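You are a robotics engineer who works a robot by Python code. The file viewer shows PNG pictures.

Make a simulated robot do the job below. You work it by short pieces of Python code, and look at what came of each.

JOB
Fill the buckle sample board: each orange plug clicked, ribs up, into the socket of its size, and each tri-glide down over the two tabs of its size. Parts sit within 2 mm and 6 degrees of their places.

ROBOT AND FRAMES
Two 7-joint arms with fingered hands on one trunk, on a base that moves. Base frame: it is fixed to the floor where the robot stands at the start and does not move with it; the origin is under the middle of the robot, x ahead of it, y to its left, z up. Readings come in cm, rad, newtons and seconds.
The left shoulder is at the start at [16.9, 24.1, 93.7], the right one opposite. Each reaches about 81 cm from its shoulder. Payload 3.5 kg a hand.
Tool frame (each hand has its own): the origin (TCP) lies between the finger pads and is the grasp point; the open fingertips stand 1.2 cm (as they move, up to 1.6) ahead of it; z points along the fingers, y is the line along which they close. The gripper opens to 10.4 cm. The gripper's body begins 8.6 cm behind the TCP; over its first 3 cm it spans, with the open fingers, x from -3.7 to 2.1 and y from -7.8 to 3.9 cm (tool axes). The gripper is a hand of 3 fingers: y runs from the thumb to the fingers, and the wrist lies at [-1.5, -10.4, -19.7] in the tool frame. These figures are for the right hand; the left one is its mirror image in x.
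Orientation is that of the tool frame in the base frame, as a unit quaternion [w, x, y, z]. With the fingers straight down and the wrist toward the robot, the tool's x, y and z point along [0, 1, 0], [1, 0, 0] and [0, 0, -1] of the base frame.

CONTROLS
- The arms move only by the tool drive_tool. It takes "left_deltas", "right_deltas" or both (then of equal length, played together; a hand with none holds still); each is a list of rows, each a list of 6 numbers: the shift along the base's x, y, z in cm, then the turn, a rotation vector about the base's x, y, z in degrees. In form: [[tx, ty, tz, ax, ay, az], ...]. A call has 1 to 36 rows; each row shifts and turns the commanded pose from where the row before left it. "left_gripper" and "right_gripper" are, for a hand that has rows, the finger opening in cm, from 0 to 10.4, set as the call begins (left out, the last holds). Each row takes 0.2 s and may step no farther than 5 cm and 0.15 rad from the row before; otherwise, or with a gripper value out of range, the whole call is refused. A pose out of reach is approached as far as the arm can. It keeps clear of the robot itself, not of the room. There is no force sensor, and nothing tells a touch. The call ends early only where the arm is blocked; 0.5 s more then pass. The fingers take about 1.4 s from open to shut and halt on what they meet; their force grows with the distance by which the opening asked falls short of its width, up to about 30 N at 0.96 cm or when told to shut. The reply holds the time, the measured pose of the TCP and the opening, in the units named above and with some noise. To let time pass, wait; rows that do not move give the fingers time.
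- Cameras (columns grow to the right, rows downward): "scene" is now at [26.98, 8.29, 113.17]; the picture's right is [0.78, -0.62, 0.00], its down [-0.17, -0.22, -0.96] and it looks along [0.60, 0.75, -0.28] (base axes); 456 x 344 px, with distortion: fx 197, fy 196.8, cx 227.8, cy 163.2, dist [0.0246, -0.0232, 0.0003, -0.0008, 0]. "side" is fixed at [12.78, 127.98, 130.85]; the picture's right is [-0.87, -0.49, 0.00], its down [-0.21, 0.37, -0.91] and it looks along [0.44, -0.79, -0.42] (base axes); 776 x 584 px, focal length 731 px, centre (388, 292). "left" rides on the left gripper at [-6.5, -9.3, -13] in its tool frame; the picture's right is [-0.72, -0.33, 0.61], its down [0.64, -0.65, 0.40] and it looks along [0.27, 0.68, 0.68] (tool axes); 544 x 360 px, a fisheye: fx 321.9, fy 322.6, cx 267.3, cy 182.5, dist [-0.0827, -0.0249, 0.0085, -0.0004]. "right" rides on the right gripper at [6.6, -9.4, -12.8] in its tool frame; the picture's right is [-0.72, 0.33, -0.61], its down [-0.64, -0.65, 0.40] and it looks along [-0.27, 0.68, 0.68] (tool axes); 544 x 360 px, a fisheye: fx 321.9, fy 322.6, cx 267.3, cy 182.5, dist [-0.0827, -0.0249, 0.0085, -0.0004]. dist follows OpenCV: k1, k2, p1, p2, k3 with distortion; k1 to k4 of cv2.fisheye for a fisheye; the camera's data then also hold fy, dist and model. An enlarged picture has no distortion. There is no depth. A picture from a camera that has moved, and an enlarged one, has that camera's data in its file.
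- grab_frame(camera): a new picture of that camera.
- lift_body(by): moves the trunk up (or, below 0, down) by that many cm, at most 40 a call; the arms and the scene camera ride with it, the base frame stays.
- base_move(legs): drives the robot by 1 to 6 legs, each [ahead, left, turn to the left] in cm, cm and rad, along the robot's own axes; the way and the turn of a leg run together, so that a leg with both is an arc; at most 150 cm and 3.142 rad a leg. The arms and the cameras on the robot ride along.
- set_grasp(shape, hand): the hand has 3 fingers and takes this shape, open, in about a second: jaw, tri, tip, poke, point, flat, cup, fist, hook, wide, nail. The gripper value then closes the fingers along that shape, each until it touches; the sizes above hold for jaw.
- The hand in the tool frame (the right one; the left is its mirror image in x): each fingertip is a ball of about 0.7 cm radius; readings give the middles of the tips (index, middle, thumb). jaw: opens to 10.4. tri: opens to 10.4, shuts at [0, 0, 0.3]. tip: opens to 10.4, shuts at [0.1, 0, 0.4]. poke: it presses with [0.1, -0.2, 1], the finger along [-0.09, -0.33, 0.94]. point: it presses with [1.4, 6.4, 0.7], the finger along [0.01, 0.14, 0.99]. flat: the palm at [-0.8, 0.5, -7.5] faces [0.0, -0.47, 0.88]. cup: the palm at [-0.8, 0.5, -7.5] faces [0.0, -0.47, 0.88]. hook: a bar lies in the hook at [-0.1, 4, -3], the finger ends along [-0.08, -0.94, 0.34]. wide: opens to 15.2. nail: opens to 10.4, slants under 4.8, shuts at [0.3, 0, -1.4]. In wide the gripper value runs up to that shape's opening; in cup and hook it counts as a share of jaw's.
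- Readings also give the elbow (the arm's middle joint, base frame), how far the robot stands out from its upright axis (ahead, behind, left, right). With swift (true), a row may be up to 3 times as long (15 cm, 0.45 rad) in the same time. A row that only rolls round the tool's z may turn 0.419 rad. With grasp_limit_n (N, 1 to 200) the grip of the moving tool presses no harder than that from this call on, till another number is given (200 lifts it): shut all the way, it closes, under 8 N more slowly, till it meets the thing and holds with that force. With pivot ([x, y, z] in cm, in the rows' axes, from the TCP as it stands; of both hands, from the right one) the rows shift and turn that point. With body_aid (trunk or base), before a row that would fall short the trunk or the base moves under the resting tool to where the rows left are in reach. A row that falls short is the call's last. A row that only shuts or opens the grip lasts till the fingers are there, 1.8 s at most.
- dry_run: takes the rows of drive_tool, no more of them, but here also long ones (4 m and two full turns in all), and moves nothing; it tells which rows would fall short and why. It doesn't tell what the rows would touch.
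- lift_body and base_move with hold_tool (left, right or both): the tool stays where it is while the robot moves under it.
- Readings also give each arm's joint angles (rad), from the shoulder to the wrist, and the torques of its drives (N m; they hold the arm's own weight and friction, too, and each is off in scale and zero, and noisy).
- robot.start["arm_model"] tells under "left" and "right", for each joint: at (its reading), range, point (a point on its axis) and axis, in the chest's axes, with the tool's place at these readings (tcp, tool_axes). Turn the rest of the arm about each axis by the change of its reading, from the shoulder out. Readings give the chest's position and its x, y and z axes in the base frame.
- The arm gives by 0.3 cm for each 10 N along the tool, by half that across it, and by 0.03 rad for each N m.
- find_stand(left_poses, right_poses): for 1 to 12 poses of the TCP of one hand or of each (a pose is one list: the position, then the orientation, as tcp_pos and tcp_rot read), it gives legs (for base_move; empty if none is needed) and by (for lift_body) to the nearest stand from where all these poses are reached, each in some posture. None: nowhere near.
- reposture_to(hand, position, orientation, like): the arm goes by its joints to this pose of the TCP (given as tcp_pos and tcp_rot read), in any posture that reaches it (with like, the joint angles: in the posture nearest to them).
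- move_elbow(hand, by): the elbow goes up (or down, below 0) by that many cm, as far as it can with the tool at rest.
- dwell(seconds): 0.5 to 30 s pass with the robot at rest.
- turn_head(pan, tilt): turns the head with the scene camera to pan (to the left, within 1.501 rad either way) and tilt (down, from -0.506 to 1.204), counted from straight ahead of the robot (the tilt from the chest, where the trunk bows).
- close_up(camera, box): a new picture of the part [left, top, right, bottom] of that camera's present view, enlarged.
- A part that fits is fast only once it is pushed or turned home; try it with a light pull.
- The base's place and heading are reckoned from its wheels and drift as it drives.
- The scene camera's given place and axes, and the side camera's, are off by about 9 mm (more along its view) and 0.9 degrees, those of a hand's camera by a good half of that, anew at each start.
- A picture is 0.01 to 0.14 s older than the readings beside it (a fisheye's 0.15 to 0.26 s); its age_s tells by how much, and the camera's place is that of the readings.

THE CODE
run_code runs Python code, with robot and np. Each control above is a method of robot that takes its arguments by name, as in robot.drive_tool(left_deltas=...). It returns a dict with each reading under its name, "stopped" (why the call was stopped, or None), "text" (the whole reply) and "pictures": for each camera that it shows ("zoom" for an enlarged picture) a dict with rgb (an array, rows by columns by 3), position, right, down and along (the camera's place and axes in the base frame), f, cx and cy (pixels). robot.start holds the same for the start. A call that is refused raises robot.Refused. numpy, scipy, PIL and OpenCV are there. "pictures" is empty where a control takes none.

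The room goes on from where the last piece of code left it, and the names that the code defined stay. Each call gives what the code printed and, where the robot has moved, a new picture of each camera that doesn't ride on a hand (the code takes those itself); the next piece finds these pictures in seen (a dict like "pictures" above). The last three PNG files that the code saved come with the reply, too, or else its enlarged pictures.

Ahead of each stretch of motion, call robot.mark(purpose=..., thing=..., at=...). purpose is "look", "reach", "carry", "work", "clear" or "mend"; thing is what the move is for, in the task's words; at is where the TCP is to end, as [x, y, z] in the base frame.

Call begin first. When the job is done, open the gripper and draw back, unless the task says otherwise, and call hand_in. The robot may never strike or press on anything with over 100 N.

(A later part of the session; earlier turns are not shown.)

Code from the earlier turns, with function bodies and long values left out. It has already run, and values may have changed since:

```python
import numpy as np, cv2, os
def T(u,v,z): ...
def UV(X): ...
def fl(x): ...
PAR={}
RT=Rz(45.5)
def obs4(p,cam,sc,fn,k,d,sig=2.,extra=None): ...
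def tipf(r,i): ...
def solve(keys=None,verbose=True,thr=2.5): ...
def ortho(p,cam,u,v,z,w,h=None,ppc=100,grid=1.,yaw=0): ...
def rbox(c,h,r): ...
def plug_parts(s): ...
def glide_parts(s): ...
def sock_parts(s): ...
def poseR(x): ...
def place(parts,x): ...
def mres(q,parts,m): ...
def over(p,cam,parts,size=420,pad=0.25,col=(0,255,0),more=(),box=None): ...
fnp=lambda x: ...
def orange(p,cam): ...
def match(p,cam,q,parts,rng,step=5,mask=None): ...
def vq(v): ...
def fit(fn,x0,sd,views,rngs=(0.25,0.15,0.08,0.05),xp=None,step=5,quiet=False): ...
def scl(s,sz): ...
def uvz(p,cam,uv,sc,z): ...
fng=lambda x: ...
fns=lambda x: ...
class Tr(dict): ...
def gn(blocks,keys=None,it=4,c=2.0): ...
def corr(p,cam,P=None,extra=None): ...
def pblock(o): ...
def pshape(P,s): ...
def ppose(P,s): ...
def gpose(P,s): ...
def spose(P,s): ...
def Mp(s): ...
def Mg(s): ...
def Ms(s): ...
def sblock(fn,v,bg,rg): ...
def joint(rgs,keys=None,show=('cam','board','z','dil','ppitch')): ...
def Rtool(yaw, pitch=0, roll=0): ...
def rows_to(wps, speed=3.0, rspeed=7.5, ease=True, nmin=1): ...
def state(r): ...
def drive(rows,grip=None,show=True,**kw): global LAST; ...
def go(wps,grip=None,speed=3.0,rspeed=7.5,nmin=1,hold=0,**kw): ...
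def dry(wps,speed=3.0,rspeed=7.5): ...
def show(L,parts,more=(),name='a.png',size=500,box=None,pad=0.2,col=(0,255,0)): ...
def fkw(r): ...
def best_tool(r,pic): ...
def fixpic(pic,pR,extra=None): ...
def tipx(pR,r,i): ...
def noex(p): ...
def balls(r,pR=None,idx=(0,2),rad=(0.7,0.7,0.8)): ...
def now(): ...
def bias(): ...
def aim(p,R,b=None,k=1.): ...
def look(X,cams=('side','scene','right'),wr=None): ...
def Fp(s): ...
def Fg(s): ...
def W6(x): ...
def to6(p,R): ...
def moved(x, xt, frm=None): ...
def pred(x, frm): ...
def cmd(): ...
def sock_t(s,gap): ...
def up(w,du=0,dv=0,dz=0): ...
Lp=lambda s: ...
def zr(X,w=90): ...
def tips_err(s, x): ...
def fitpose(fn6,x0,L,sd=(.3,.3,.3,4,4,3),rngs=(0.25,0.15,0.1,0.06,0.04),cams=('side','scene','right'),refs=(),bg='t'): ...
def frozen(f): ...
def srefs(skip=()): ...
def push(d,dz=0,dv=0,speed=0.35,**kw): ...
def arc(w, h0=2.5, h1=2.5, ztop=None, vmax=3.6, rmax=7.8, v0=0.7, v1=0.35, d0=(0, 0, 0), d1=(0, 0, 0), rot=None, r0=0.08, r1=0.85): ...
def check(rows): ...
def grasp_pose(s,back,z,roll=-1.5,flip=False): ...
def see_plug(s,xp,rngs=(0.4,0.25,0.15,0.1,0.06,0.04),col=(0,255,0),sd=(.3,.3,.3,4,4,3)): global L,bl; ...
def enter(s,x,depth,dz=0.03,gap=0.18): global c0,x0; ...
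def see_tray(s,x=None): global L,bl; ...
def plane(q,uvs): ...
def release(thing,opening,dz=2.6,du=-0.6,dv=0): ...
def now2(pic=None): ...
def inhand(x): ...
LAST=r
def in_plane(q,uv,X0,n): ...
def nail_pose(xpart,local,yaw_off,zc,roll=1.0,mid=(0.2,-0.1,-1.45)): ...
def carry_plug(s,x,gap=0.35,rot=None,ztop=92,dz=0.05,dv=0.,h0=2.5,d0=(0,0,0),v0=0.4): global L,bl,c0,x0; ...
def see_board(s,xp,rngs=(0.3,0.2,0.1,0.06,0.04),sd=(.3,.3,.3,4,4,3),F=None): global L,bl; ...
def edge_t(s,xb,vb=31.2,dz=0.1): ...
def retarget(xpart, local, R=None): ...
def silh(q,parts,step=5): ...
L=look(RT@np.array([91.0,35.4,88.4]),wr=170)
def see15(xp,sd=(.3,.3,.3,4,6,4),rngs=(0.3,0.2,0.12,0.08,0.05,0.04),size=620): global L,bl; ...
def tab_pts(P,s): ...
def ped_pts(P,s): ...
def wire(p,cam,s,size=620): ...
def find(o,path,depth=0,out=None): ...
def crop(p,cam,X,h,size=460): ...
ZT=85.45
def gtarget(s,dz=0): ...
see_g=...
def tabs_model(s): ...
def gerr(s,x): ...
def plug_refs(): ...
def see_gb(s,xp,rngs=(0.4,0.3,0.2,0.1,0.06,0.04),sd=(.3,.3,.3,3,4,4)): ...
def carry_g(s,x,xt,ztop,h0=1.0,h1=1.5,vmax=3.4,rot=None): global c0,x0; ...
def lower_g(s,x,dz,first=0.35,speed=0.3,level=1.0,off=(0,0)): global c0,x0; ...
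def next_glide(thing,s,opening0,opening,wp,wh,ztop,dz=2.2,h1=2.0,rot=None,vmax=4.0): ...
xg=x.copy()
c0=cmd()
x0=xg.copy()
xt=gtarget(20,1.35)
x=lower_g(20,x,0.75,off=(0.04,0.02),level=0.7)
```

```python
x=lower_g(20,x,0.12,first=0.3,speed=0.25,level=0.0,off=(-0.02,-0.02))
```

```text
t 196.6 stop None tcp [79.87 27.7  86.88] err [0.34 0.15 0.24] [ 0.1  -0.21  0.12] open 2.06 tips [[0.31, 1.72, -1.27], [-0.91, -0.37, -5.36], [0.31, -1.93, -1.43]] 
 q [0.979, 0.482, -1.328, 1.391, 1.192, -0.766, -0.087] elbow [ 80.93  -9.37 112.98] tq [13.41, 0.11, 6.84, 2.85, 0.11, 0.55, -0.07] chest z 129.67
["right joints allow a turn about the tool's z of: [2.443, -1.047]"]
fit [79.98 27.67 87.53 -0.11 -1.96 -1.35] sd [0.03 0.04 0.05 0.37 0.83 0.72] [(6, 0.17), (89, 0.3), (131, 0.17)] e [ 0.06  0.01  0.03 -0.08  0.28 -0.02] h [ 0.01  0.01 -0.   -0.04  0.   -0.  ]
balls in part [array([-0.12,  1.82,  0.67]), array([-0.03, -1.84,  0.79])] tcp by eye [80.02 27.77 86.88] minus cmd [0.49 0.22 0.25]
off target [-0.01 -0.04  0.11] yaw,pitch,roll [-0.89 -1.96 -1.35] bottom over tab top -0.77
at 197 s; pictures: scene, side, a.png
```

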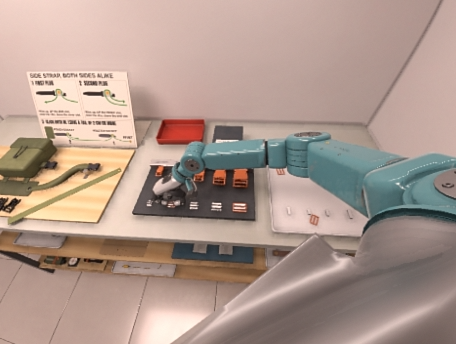

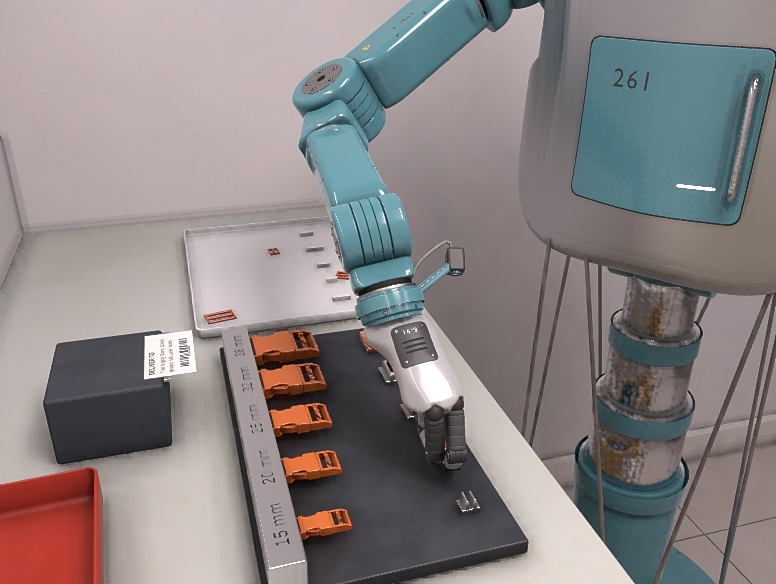

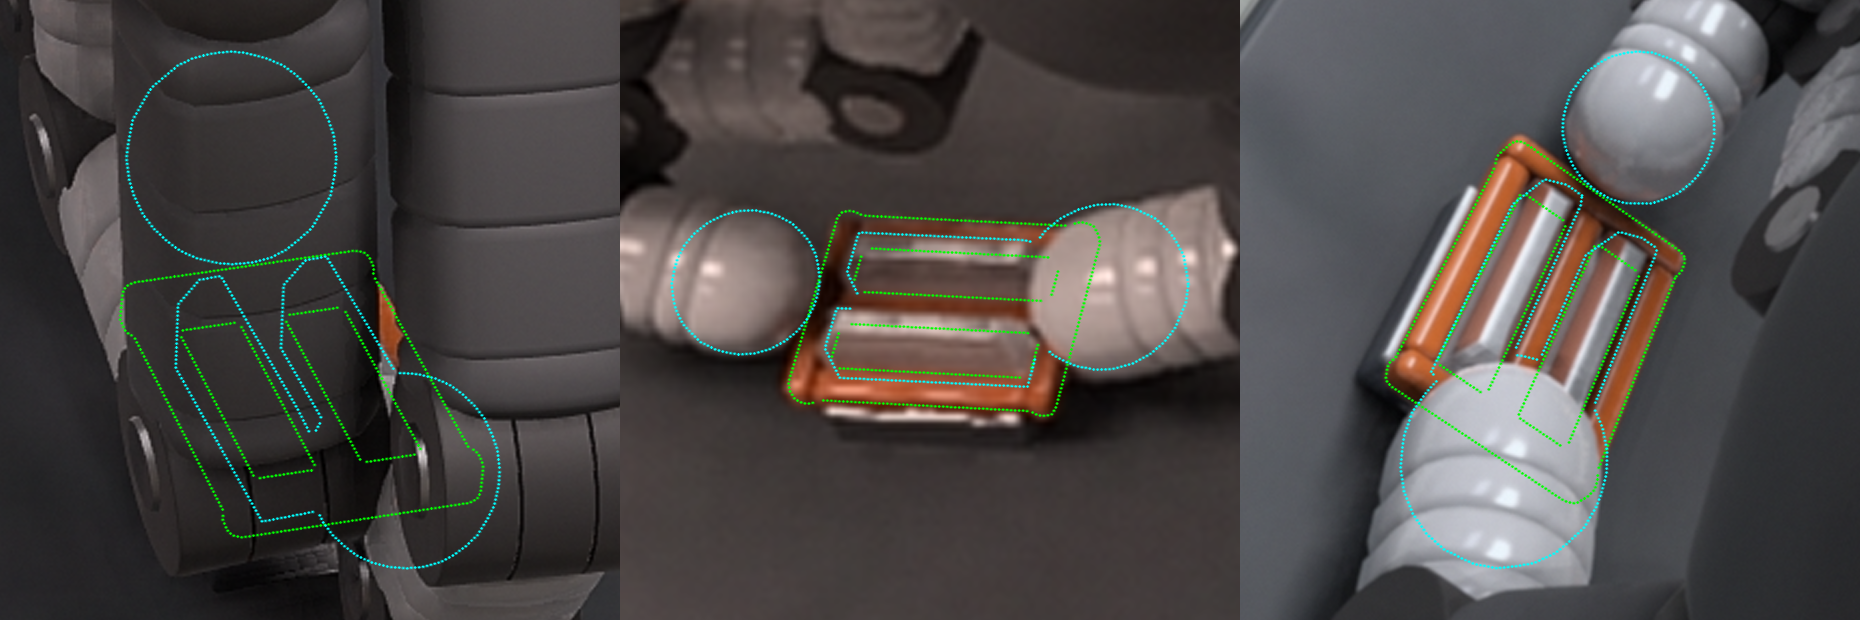

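```python
xg=gpose(PAR,15);print(xg)
wp=nail_pose(xg,(0,0,0),90,ZT+0.92,roll=1.2,mid=(0.22,0,-1.42));wh=up(wp,-0.3,-0.22,0.45);print(UV(wh[0]))
def seated(s,name='b.png'):
    Ls=look(RT@gtarget(s)[:3],cams=('side','scene'));y=fitpose(Fg(s),gtarget(s),Ls,bg='b',rngs=(0.2,0.1,0.06,0.04),cams=('side','scene'));gerr(s,y);show(Ls,Fg(s)(y),name=name,col=None);return y
if next_glide('20 mm tri-glide',15,3.2,3.0,wp,wh,90.2,h1=2.5):
    seated(20)
    x=see_g(15,xg,sd=(.05,.05,.02,1,.3,.3),cams=('side','right'))
```

```text
[ 87.79 -31.06  85.65   4.28   0.     0.  ]
[ 87.71 -31.3   85.4 ]
29 rows: every row is in reach
t 203.7 stop None tcp [ 88.04 -31.18  85.44] err [0.33 0.12 0.04] [ 0.07  0.02 -0.24] open 3.08 tips [[0.22, 2.29, -1.4], [-0.8, -0.36, -4.71], [0.17, -2.32, -1.52]] 
 q [1.435, 1.689, -2.379, 1.306, 2.88, -0.867, -2.272] elbow [ 73.32 -39.13 127.14] tq [1.79, 2.44, 4.55, -1.0, 0.18, -0.21, -0.01] chest z 129.11
["right joints allow a turn about the tool's z of: [1.571, -1.745]"]
fit [79.99 27.73 87.49  0.2   0.79  0.77] sd [0.01 0.03 0.03 0.31 0.48 0.28] [(88, 0.11), (79, 0.29)] e [0. 0. 0. 0. 0. 0.] h [-0.01  0.01 -0.01 -0.03 -0.01  0.  ]
off target [0.01 0.02 0.07] yaw,pitch,roll [-0.58  0.79  0.77] bottom over tab top -0.81
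fit [ 87.8  -31.07  85.64   4.81  -0.04  -0.09] sd [0.01 0.03 0.01 0.36 0.28 0.2 ] [(23, 0.09), (124, 0.12)] e [-0.01 -0.02  0.05  0.1  -0.05  0.03] h [0. 0. 0. 0. 0. 0.]
balls in part [array([0.03, 2.24, 1.14]), array([ 0.02, -2.36,  1.34])] tcp by eye [ 88.02 -31.12  85.42] minus cmd [0.31 0.17 0.02]
at 204 s; pictures: scene, side, b.png, a.png
```

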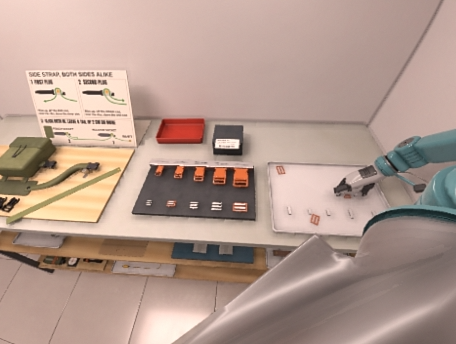

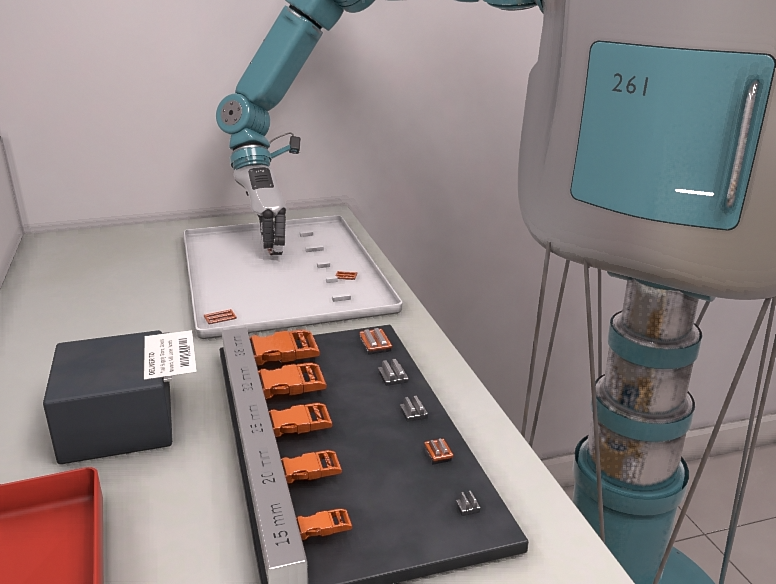

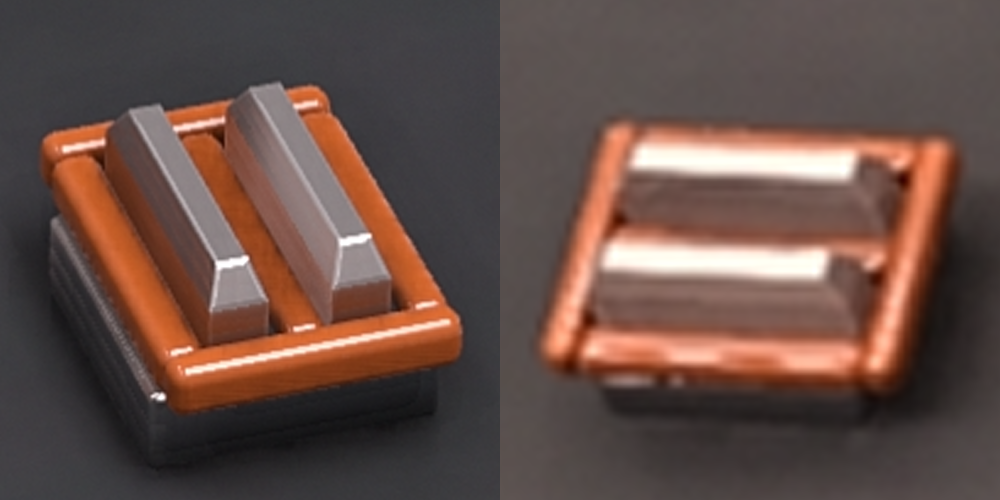

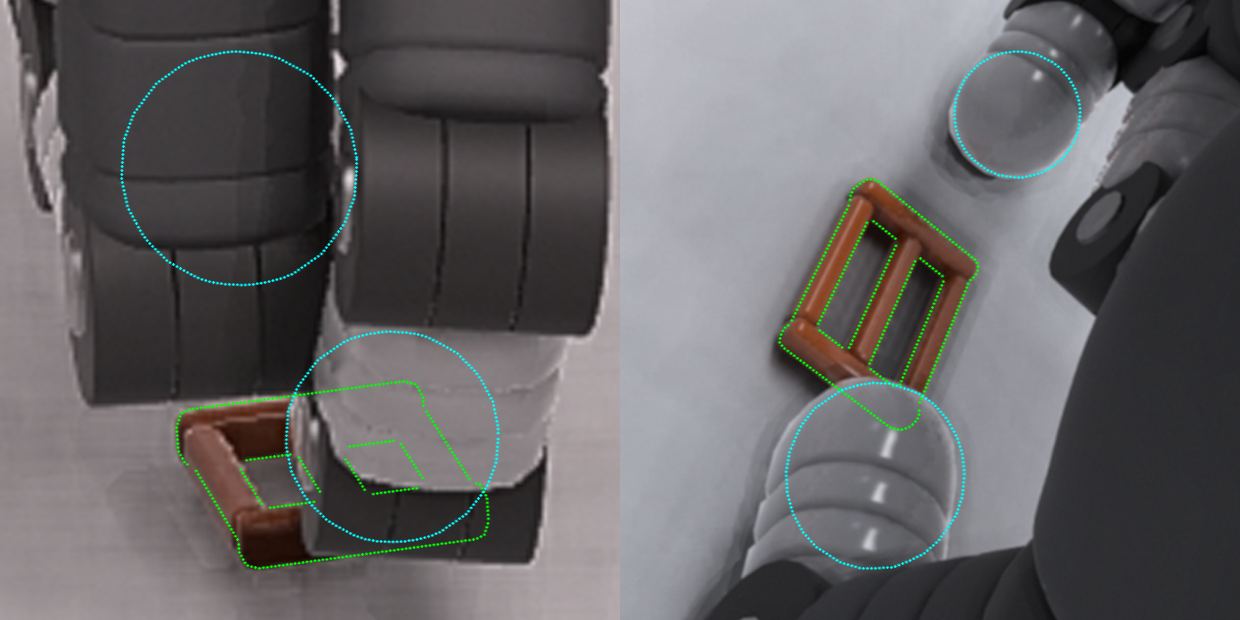

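```python
xg=x.copy()
drive([fl(np.r_[T(0.06,0.06,-0.3),0,0,0]),fl(np.r_[T(0.02,0.02,-0.27),0,0,0])])
x=see_g(15,xg,sd=(.05,.05,.02,1,.3,.3),cams=('side','right'))
```

```text
t 204.4 stop None tcp [ 88.18 -31.24  84.86] err [ 0.39 -0.02  0.03] [ 0.07  0.02 -0.24] open 3.08 tips [[0.22, 2.29, -1.4], [-0.8, -0.36, -4.71], [0.17, -2.32, -1.52]] 
 q [1.564, 1.681, -2.51, 1.286, 2.882, -0.867, -2.276] elbow [ 73.48 -38.95 127.  ] tq [2.74, 0.81, 4.06, -1.57, 0.24, -0.27, -0.05] chest z 129.11
["right joints allow a turn about the tool's z of: [1.571, -1.745]"]
fit [ 87.84 -31.11  85.62   4.76  -0.06  -0.06] sd [0.01 0.03 0.01 0.42 0.28 0.27] [(11, 0.18), (132, 0.1)] e [ 0.08 -0.01  0.04  0.09  0.36 -0.07] h [0. 0. 0. 0. 0. 0.]
balls in part [array([0.23, 2.37, 0.69]), array([ 0.22, -2.23,  0.87])] tcp by eye [ 88.27 -31.02  84.94] minus cmd [0.47 0.2  0.11]
at 204 s; pictures: scene, side, a.png
```

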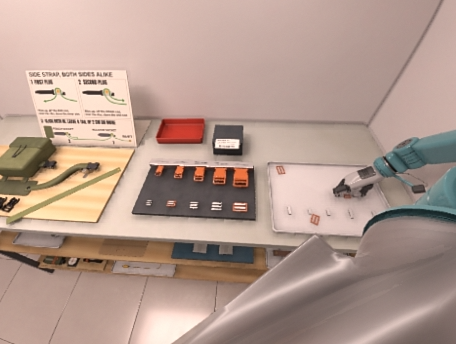

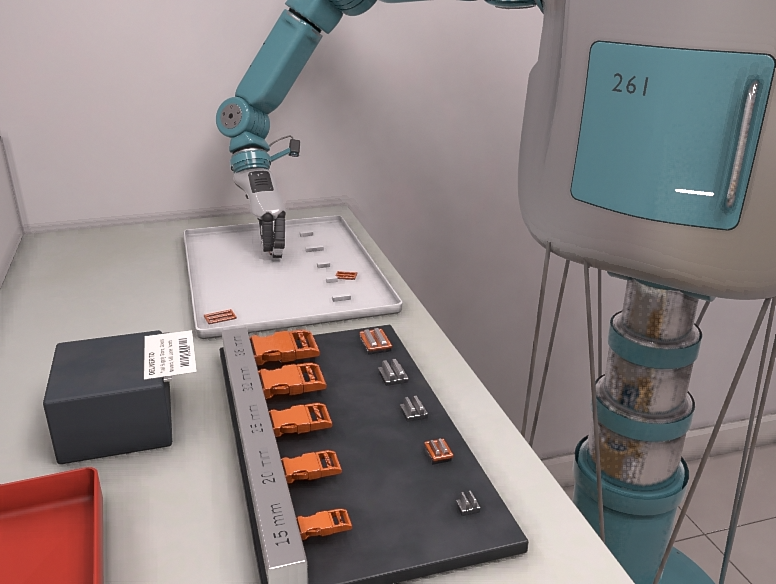

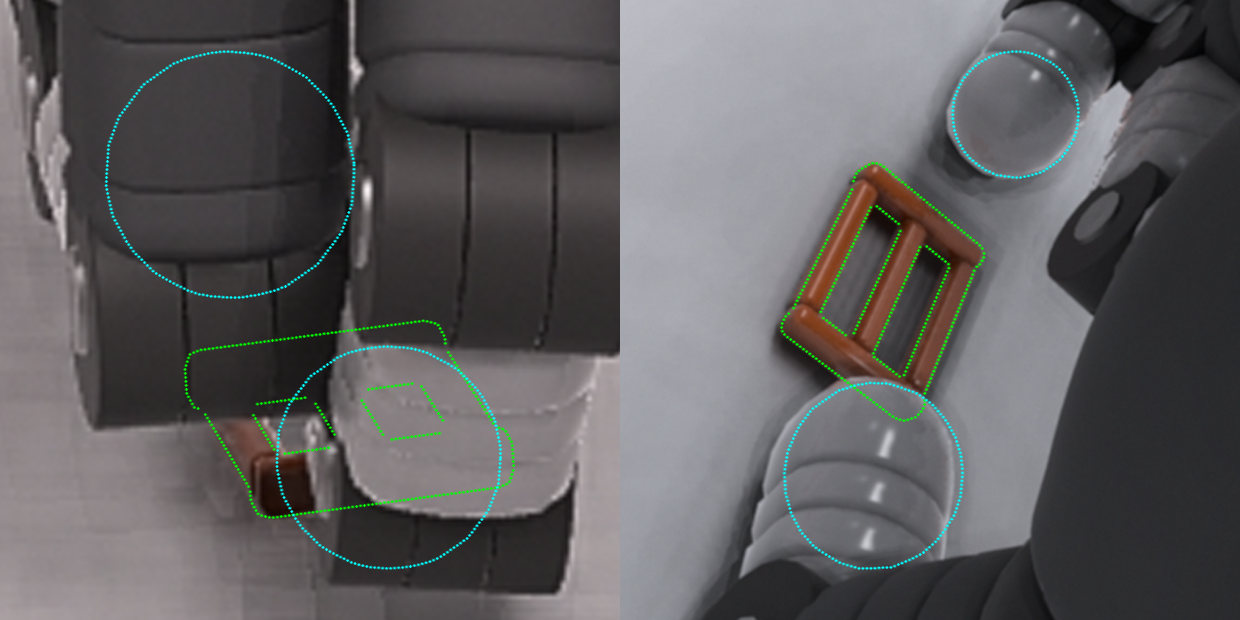

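```python
drive([fl(np.r_[T(-0.12,-0.04,-0.1),0,0,0])],show=False)
drive([[0.]*6]*4,grip=0,grasp_limit_n=3.5)
x=see_g(15,xg,sd=(.2,.2,.1,4,5,5),cams=('side','right'))
```

```text
t 206.5 stop None tcp [ 88.05 -30.98  84.88] err [0.38 0.28 0.15] [ 0.07  0.02 -0.24] open 1.56 tips [[0.29, 1.43, -1.3], [-0.88, -0.4, -5.22], [0.19, -1.79, -1.6]] 
 q [1.576, 1.689, -2.517, 1.297, 2.868, -0.862, -2.269] elbow [ 72.77 -39.07 126.77] tq [1.67, 0.73, 3.96, -0.95, 0.2, -0.16, -0.05] chest z 129.11
["right joints allow a turn about the tool's z of: [1.571, -1.745]"]
fit [ 87.88 -31.1   85.65   5.84  -0.82   1.35] sd [0.01 0.07 0.03 0.43 0.89 0.84] [(14, 0.13), (91, 0.15)] e [-0.02 -0.    0.04  0.07 -0.11  0.01] h [0. 0. 0. 0. 0. 0.]
balls in part [array([-0.14,  1.63,  0.45]), array([-0.13, -1.58,  0.89])] tcp by eye [ 87.96 -30.93  84.86] minus cmd [0.29 0.33 0.13]
at 207 s; pictures: scene, side, a.png
```

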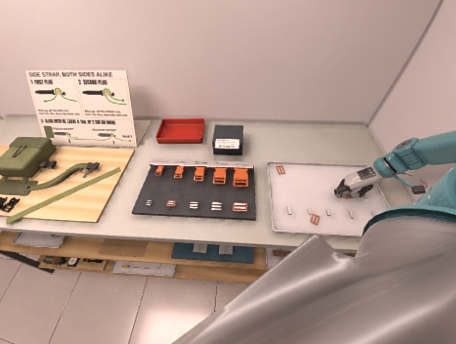

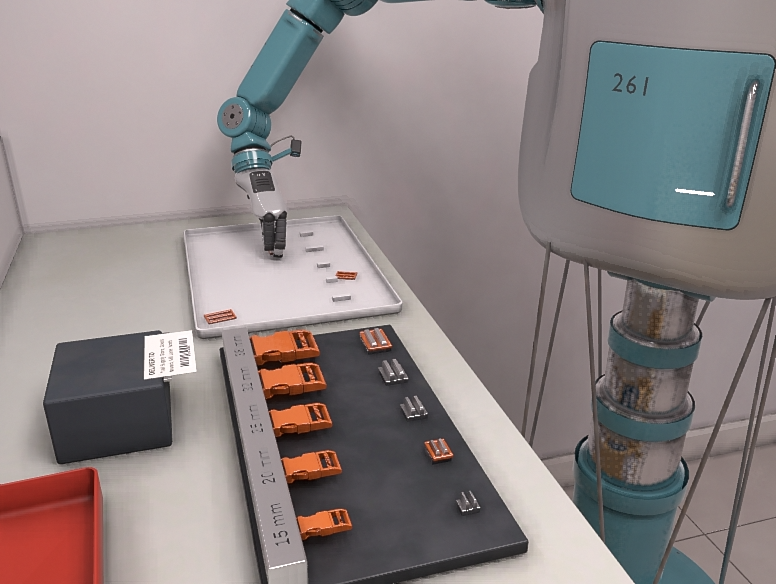

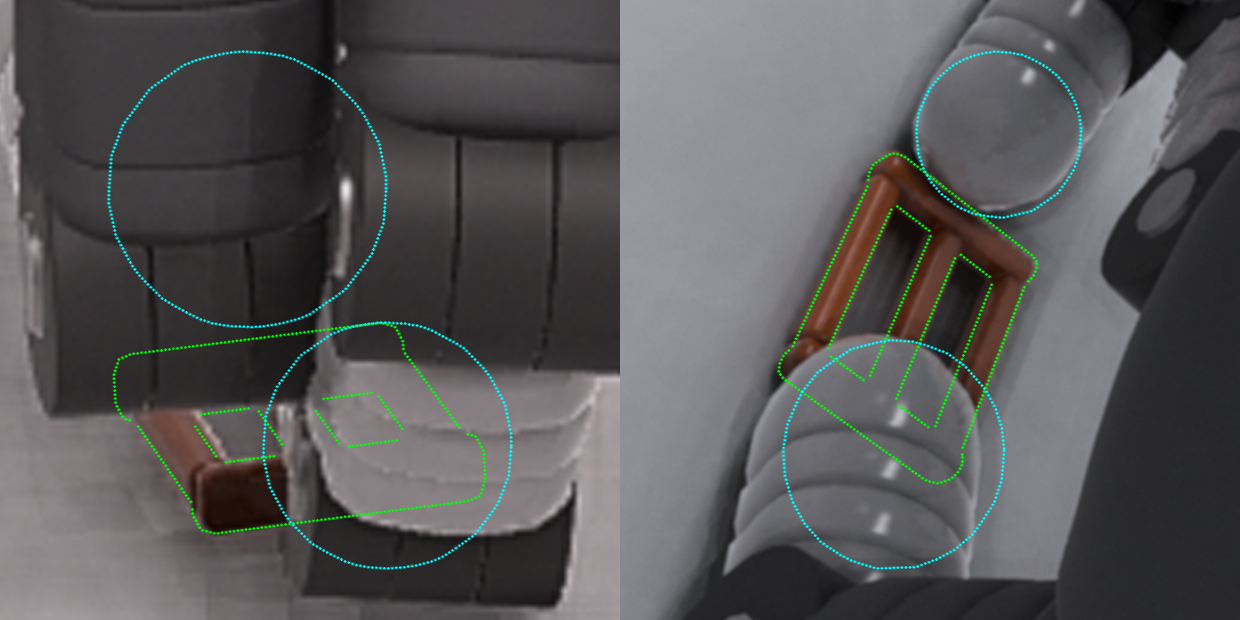

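```python
robot.mark(purpose='carry',thing='15 mm tri-glide to its tabs',at=fl(T(79.9,35.2,86.6)))
c0=cmd();x0=x.copy()
drive([fl([0,0,d,0,0,0]) for d in(0.3,0.5,0.8,0.8)])
x=see_g(15,pred(x0,c0),sd=(.3,.3,.3,3,6,6),cams=('side','right'),rngs=(0.4,0.3,0.2,0.1,0.06,0.04))
```

```text
t 207.7 stop None tcp [ 87.94 -31.15  87.23] err [0.27 0.1  0.1 ] [ 0.07  0.02 -0.24] open 1.54 tips [[0.29, 1.43, -1.3], [-0.88, -0.4, -5.22], [0.19, -1.79, -1.6]] 
 q [1.531, 1.78, -2.337, 1.367, 2.684, -0.899, -2.128] elbow [ 71.07 -40.33 127.78] tq [1.41, 1.13, 4.87, -1.14, 0.28, -0.32, -0.03] chest z 129.11
["right joints allow a turn about the tool's z of: [1.571, -1.92]"]
fit [ 87.84 -31.19  87.76   4.33  -3.93   6.96] sd [0.01 0.07 0.03 0.45 1.01 0.34] [(14, 0.08), (105, 0.11)] e [-0.02 -0.02  0.02  0.08 -0.05  0.13] h [0. 0. 0. 0. 0. 0.]
balls in part [array([-0.19,  1.66,  0.51]), array([-0.08, -1.49,  1.25])] tcp by eye [ 87.87 -31.06  87.18] minus cmd [0.2  0.2  0.05]
at 208 s; pictures: scene, side, a.png
```

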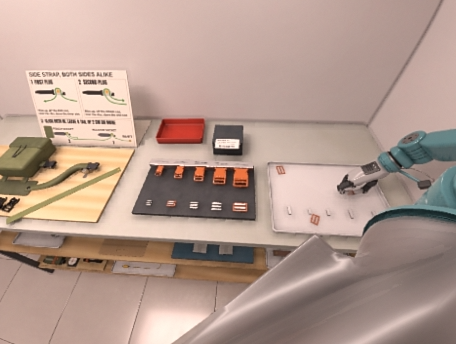

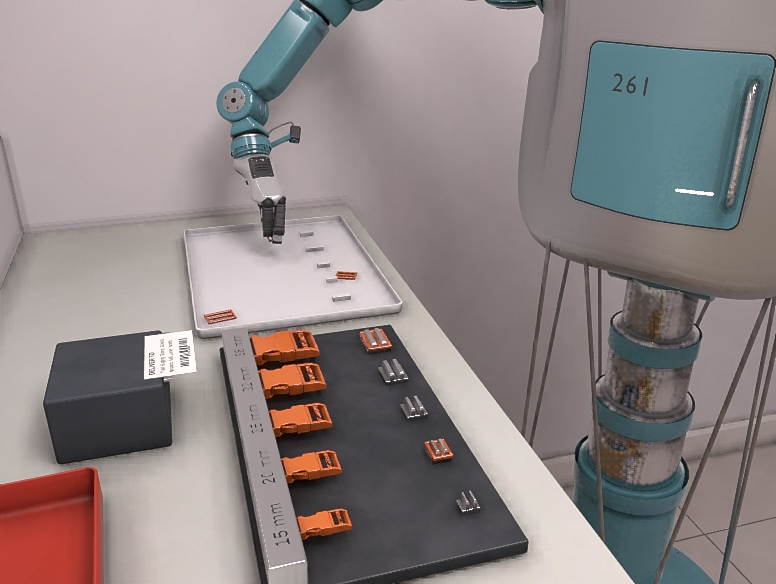

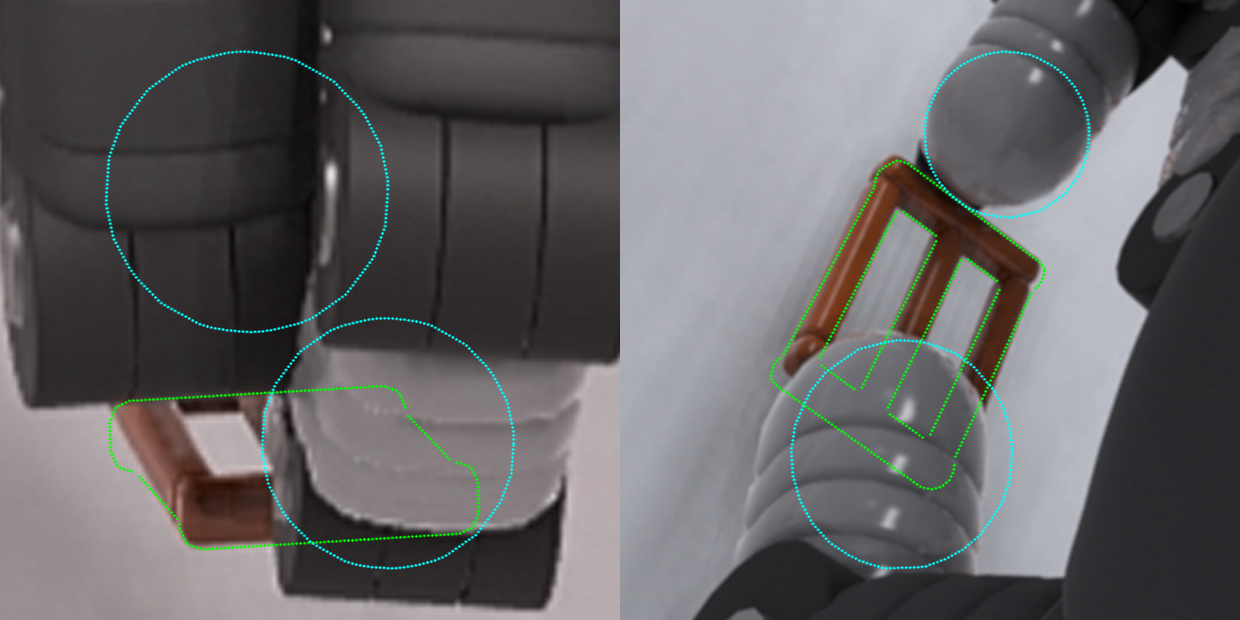

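```python
for g in ([87.82,-31.2,87.92,5,-3,0],[87.82,-31.1,87.95,5,-3,-3]):
    x=fitpose(Fg(15),np.array(g),L,bg='t',rngs=(0.12,0.08,0.05,0.04),sd=(.2,.2,.2,3,5,5),cams=('side','right'));bl=inhand(x)
show(L,Fg(15)(x),[(bl,(0,255,255))],size=620)
```

```text
fit [ 87.89 -31.22  87.9    4.65  -4.59  -1.52] sd [0.01 0.07 0.03 0.44 0.98 0.41] [(15, 0.12), (106, 0.06)] e [ 0.01  0.02  0.02 -0.04  0.   -0.04] h [0. 0. 0. 0. 0. 0.]
balls in part [array([-0.15,  1.57,  0.62]), array([-0.05, -1.65,  0.89])] tcp by eye [ 87.96 -31.09  87.19] minus cmd [0.29 0.17 0.06]
fit [ 87.89 -31.21  87.91   4.79  -4.63  -1.6 ] sd [0.01 0.07 0.03 0.45 0.98 0.4 ] [(15, 0.12), (106, 0.07)] e [ 0.01  0.01  0.02 -0.02  0.03 -0.05] h [0. 0. 0. 0. 0. 0.]
balls in part [array([-0.14,  1.57,  0.62]), array([-0.05, -1.65,  0.89])] tcp by eye [ 87.97 -31.08  87.2 ] minus cmd [0.29 0.18 0.07]
at 208 s; pictures: a.png
```

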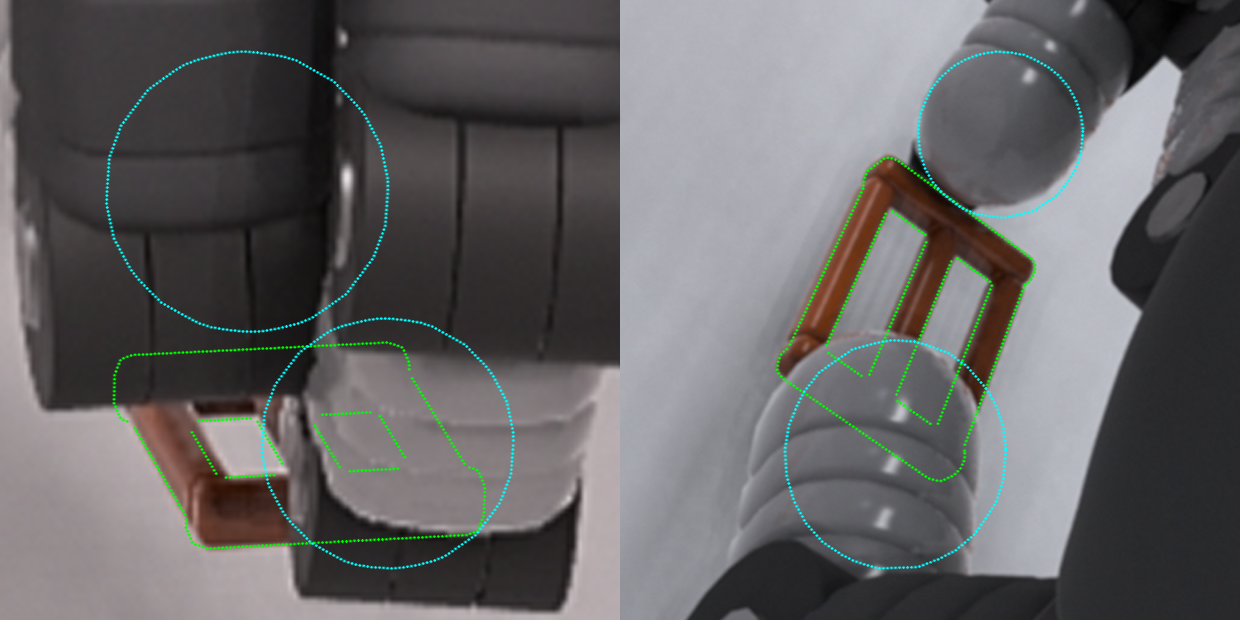

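```python
xt=gtarget(15,1.3);xt[0]-=0.15;xt[1]-=0.05
def see_gb(s,xp,rngs=(0.25,0.15,0.1,0.06,0.04),sd=(.3,.3,.3,3,4,4)):
    x=see_g(s,xp,rngs=rngs,sd=sd,bg='b',more=tabs_model(s));gerr(s,x);return x
x=carry_g(15,x,xt,90.3,vmax=3.8)
```

```text
25 rows: every row is in reach
t 213.1 stop None tcp [79.78 35.34 88.1 ] err [0.31 0.18 0.14] [ 0.26  0.08 -0.06] open 1.54 tips [[0.29, 1.43, -1.3], [-0.85, -0.46, -5.35], [0.15, -1.85, -1.38]] 
 q [1.304, 0.26, -1.772, 1.15, 1.45, -0.524, 0.016] elbow [ 81.38  -0.99 118.48] tq [15.73, -0.7, 7.26, 0.72, 0.13, 0.71, -0.06] chest z 129.03
["right joints allow a turn about the tool's z of: [0.0, 0.0]"]
fit [79.79 35.28 88.94  2.37 -1.74 -1.  ] sd [0.06 0.06 0.1  0.53 0.94 1.15] [(62, 0.11), (105, 0.08)] e [ 0.05 -0.01  0.01  0.05  0.22 -0.03] h [ 0.01  0.02  0.   -0.06  0.01 -0.  ]
balls in part [array([-0.07,  1.62,  0.58]), array([-0.04, -1.66,  0.54])] tcp by eye [79.83 35.5  88.15] minus cmd [0.37 0.34 0.18]
off target [-0.1   0.06  1.52] yaw,pitch,roll [ 1.59 -1.74 -1.  ] bottom over tab top 0.64
at 213 s; pictures: scene, side, a.png
```

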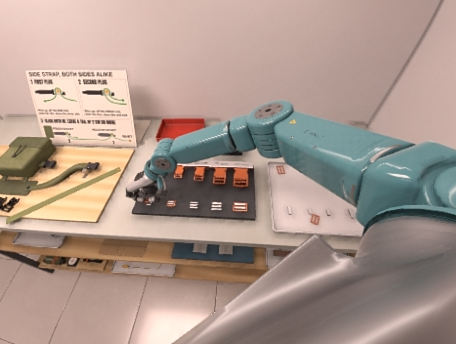

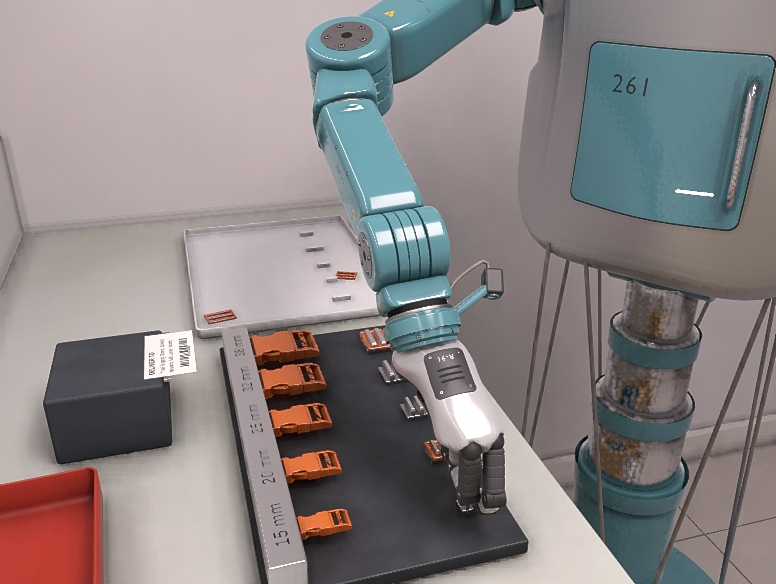

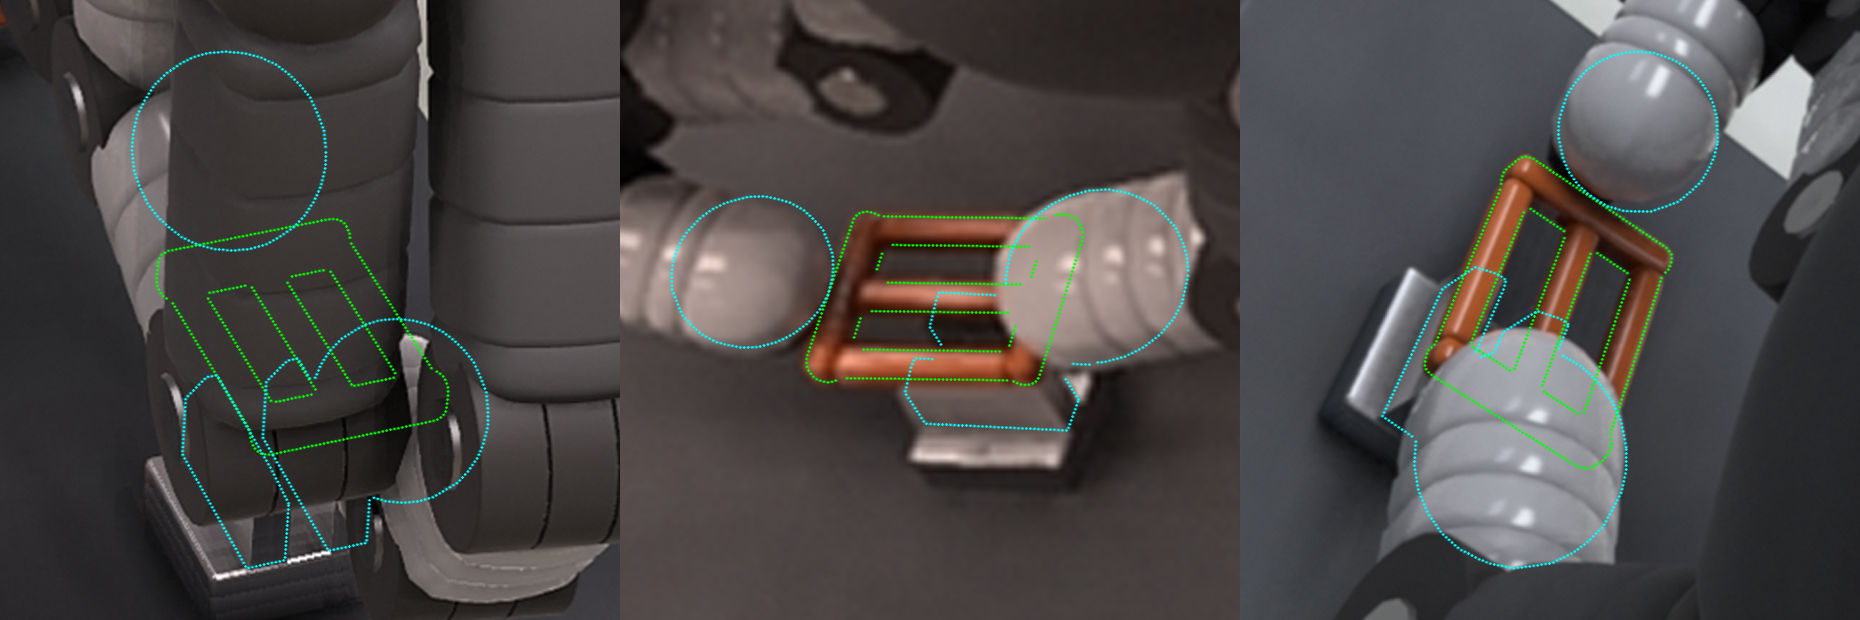

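```python
def refit_z(s,x,zoff):
    global bl
    z=LAST['right_tcp_pos'][2]*0.5+L['right']['position'][2]*0+best_tool(LAST,L['right'])[0][2]*0.5+zoff
    g=x.copy();g[:3]+=np.array([-0.55,-0.55,1])*(z-x[2])
    y=fitpose(Fg(s),g,L,bg='b',rngs=(0.12,0.06,0.04),sd=(.3,.3,.03,3,4,4));bl=inhand(y);gerr(s,y);return y
x=refit_z(15,x,0.71)
x=lower_g(15,x,0.78,level=0.5)
x=refit_z(15,x,0.71);show(L,Fg(15)(x),[(bl+tabs_model(15),(0,255,255))],size=620)
```

```text
fit [79.86 35.38 88.81  1.62 -2.92 -3.02] sd [0.05 0.04 0.03 0.53 0.85 1.12] [(65, 0.11), (103, 0.09)] e [ 0.05  0.    0.01 -0.01  0.22 -0.02] h [ 0.01  0.02 -0.   -0.06  0.   -0.  ]
balls in part [array([-0.12,  1.48,  0.75]), array([-0.05, -1.8 ,  0.6 ])] tcp by eye [79.85 35.48 88.13] minus cmd [0.39 0.31 0.17]
off target [-0.04  0.15  1.39] yaw,pitch,roll [ 0.84 -2.92 -3.02] bottom over tab top 0.51
t 213.9 stop None tcp [79.85 35.15 87.59] err [0.37 0.12 0.23] [ 0.   -0.2   0.06] open 1.54 tips [[0.29, 1.43, -1.3], [-0.85, -0.46, -5.35], [0.15, -1.85, -1.38]] 
 q [1.279, 0.272, -1.756, 1.145, 1.47, -0.497, -0.005] elbow [ 81.34  -1.42 117.84] tq [15.81, -0.5, 7.17, 0.76, 0.07, 0.67, -0.02] chest z 129.03
["right joints allow a turn about the tool's z of: [0.0, 0.0]"]
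fit [79.88 35.26 88.26  0.52 -2.57 -2.33] sd [0.06 0.07 0.1  0.57 0.98 1.27] [(65, 0.1), (102, 0.07)] e [ 0.03 -0.03  0.01  0.11  0.16  0.01] h [ 0.01  0.01  0.   -0.03  0.01 -0.  ]
balls in part [array([-0.12,  1.46,  0.77]), array([-0.03, -1.82,  0.58])] tcp by eye [79.85 35.36 87.59] minus cmd [0.37 0.32 0.23]
off target [-0.02  0.03  0.84] yaw,pitch,roll [-0.26 -2.57 -2.33] bottom over tab top -0.04
fit [79.88 35.27 88.27  0.04 -2.71 -3.85] sd [0.05 0.05 0.03 0.61 0.84 1.51] [(66, 0.1), (102, 0.06)] e [ 0.03 -0.02  0.    0.1   0.17  0.01] h [ 0.01  0.01  0.   -0.02  0.01 -0.  ]
balls in part [array([-0.13,  1.42,  0.8 ]), array([-0.02, -1.85,  0.52])] tcp by eye [79.85 35.35 87.6 ] minus cmd [0.38 0.31 0.23]
off target [-0.02  0.04  0.85] yaw,pitch,roll [-0.74 -2.71 -3.85] bottom over tab top -0.03
at 214 s; pictures: scene, side, a.png
```

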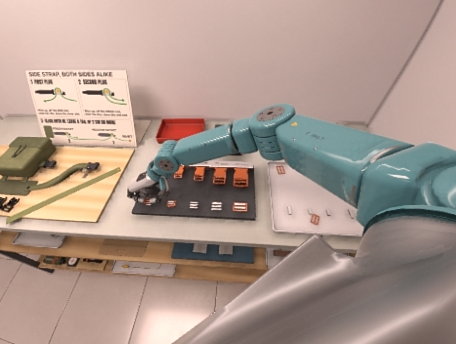

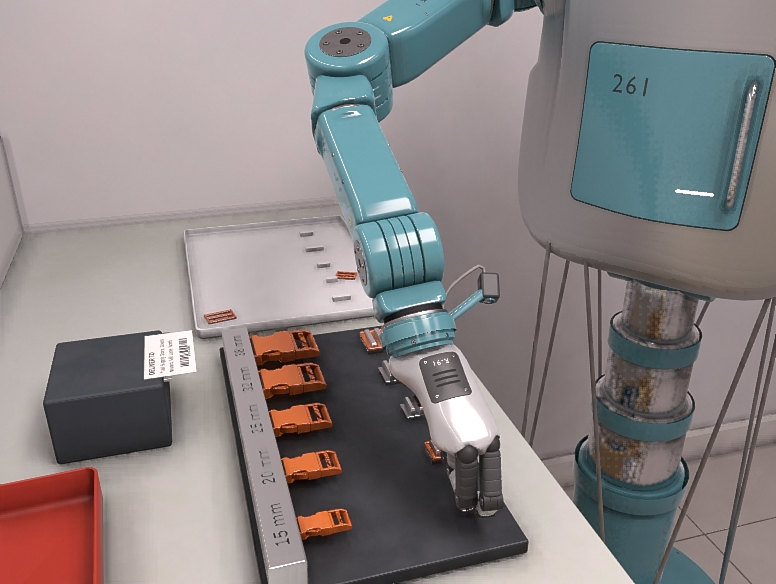

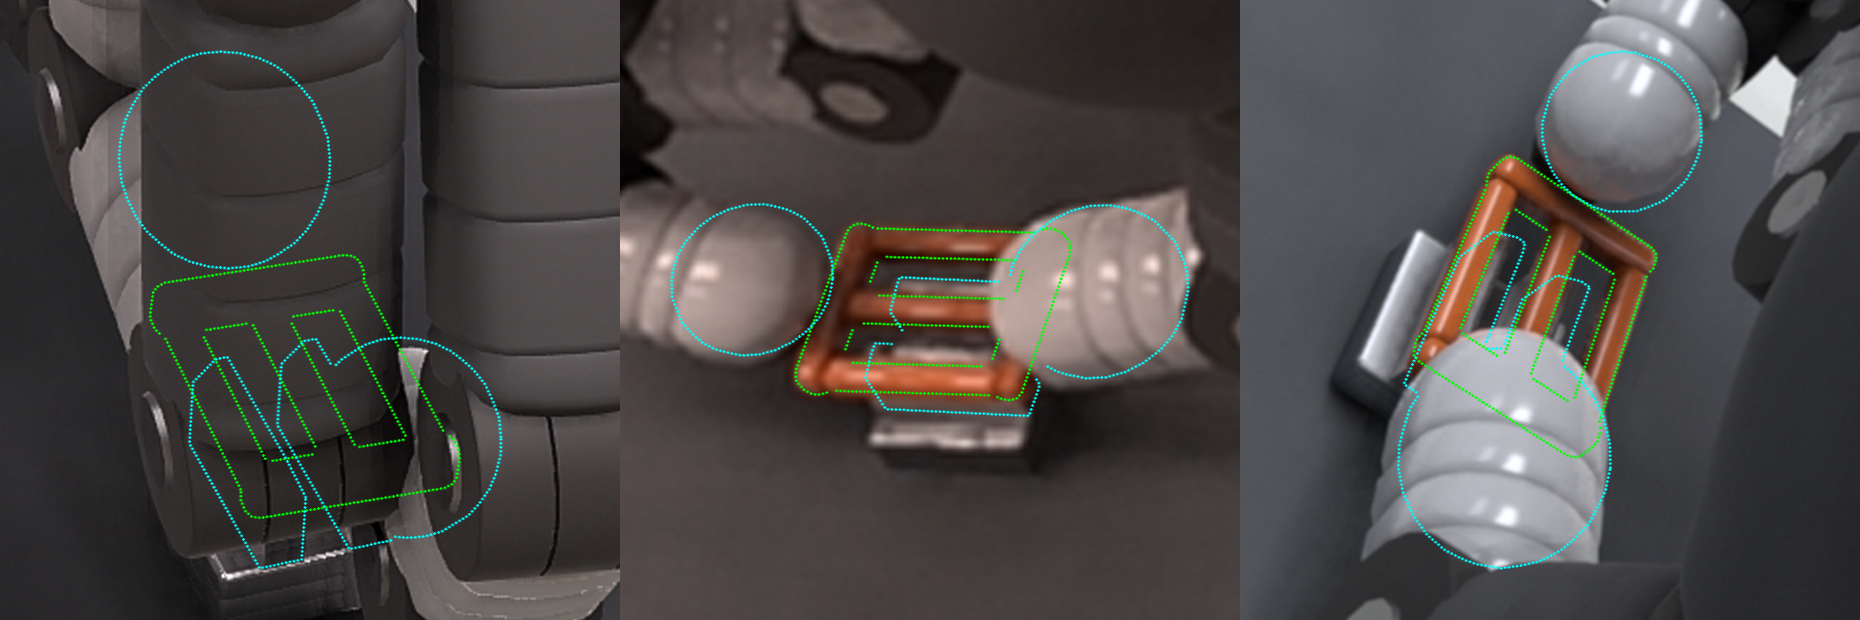

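```python
x[3]=0.78
x=lower_g(15,x,0.14,first=0.3,speed=0.25,level=0.0,off=(-0.01,0.0))
```

```text
t 214.9 stop None tcp [79.82 35.3  86.73] err [0.33 0.3  0.08] [ 0.   -0.2   0.06] open 1.54 tips [[0.29, 1.43, -1.3], [-0.85, -0.46, -5.35], [0.15, -1.85, -1.38]] 
 q [1.262, 0.265, -1.751, 1.121, 1.48, -0.492, -0.033] elbow [ 80.89  -1.18 117.45] tq [15.49, -0.5, 7.19, 0.88, 0.1, 0.68, -0.05] chest z 129.03
["right joints allow a turn about the tool's z of: [0.0, 0.0]"]
fit [79.78 35.08 87.75 -0.52 -0.39 -1.44] sd [0.03 0.04 0.06 0.44 0.83 0.83] [(1, 0.0), (59, 0.36), (78, 0.1)] e [ 0.08 -0.02  0.02  0.09  0.34 -0.03] h [ 0.02  0.02  0.   -0.08  0.01 -0.01]
balls in part [array([-0.03,  1.69,  0.51]), array([ 0.12, -1.58,  0.37])] tcp by eye [79.92 35.4  86.84] minus cmd [0.43 0.41 0.19]
off target [-0.12 -0.15  0.33] yaw,pitch,roll [-1.3  -0.39 -1.44] bottom over tab top -0.55
at 215 s; pictures: scene, side, a.png
```

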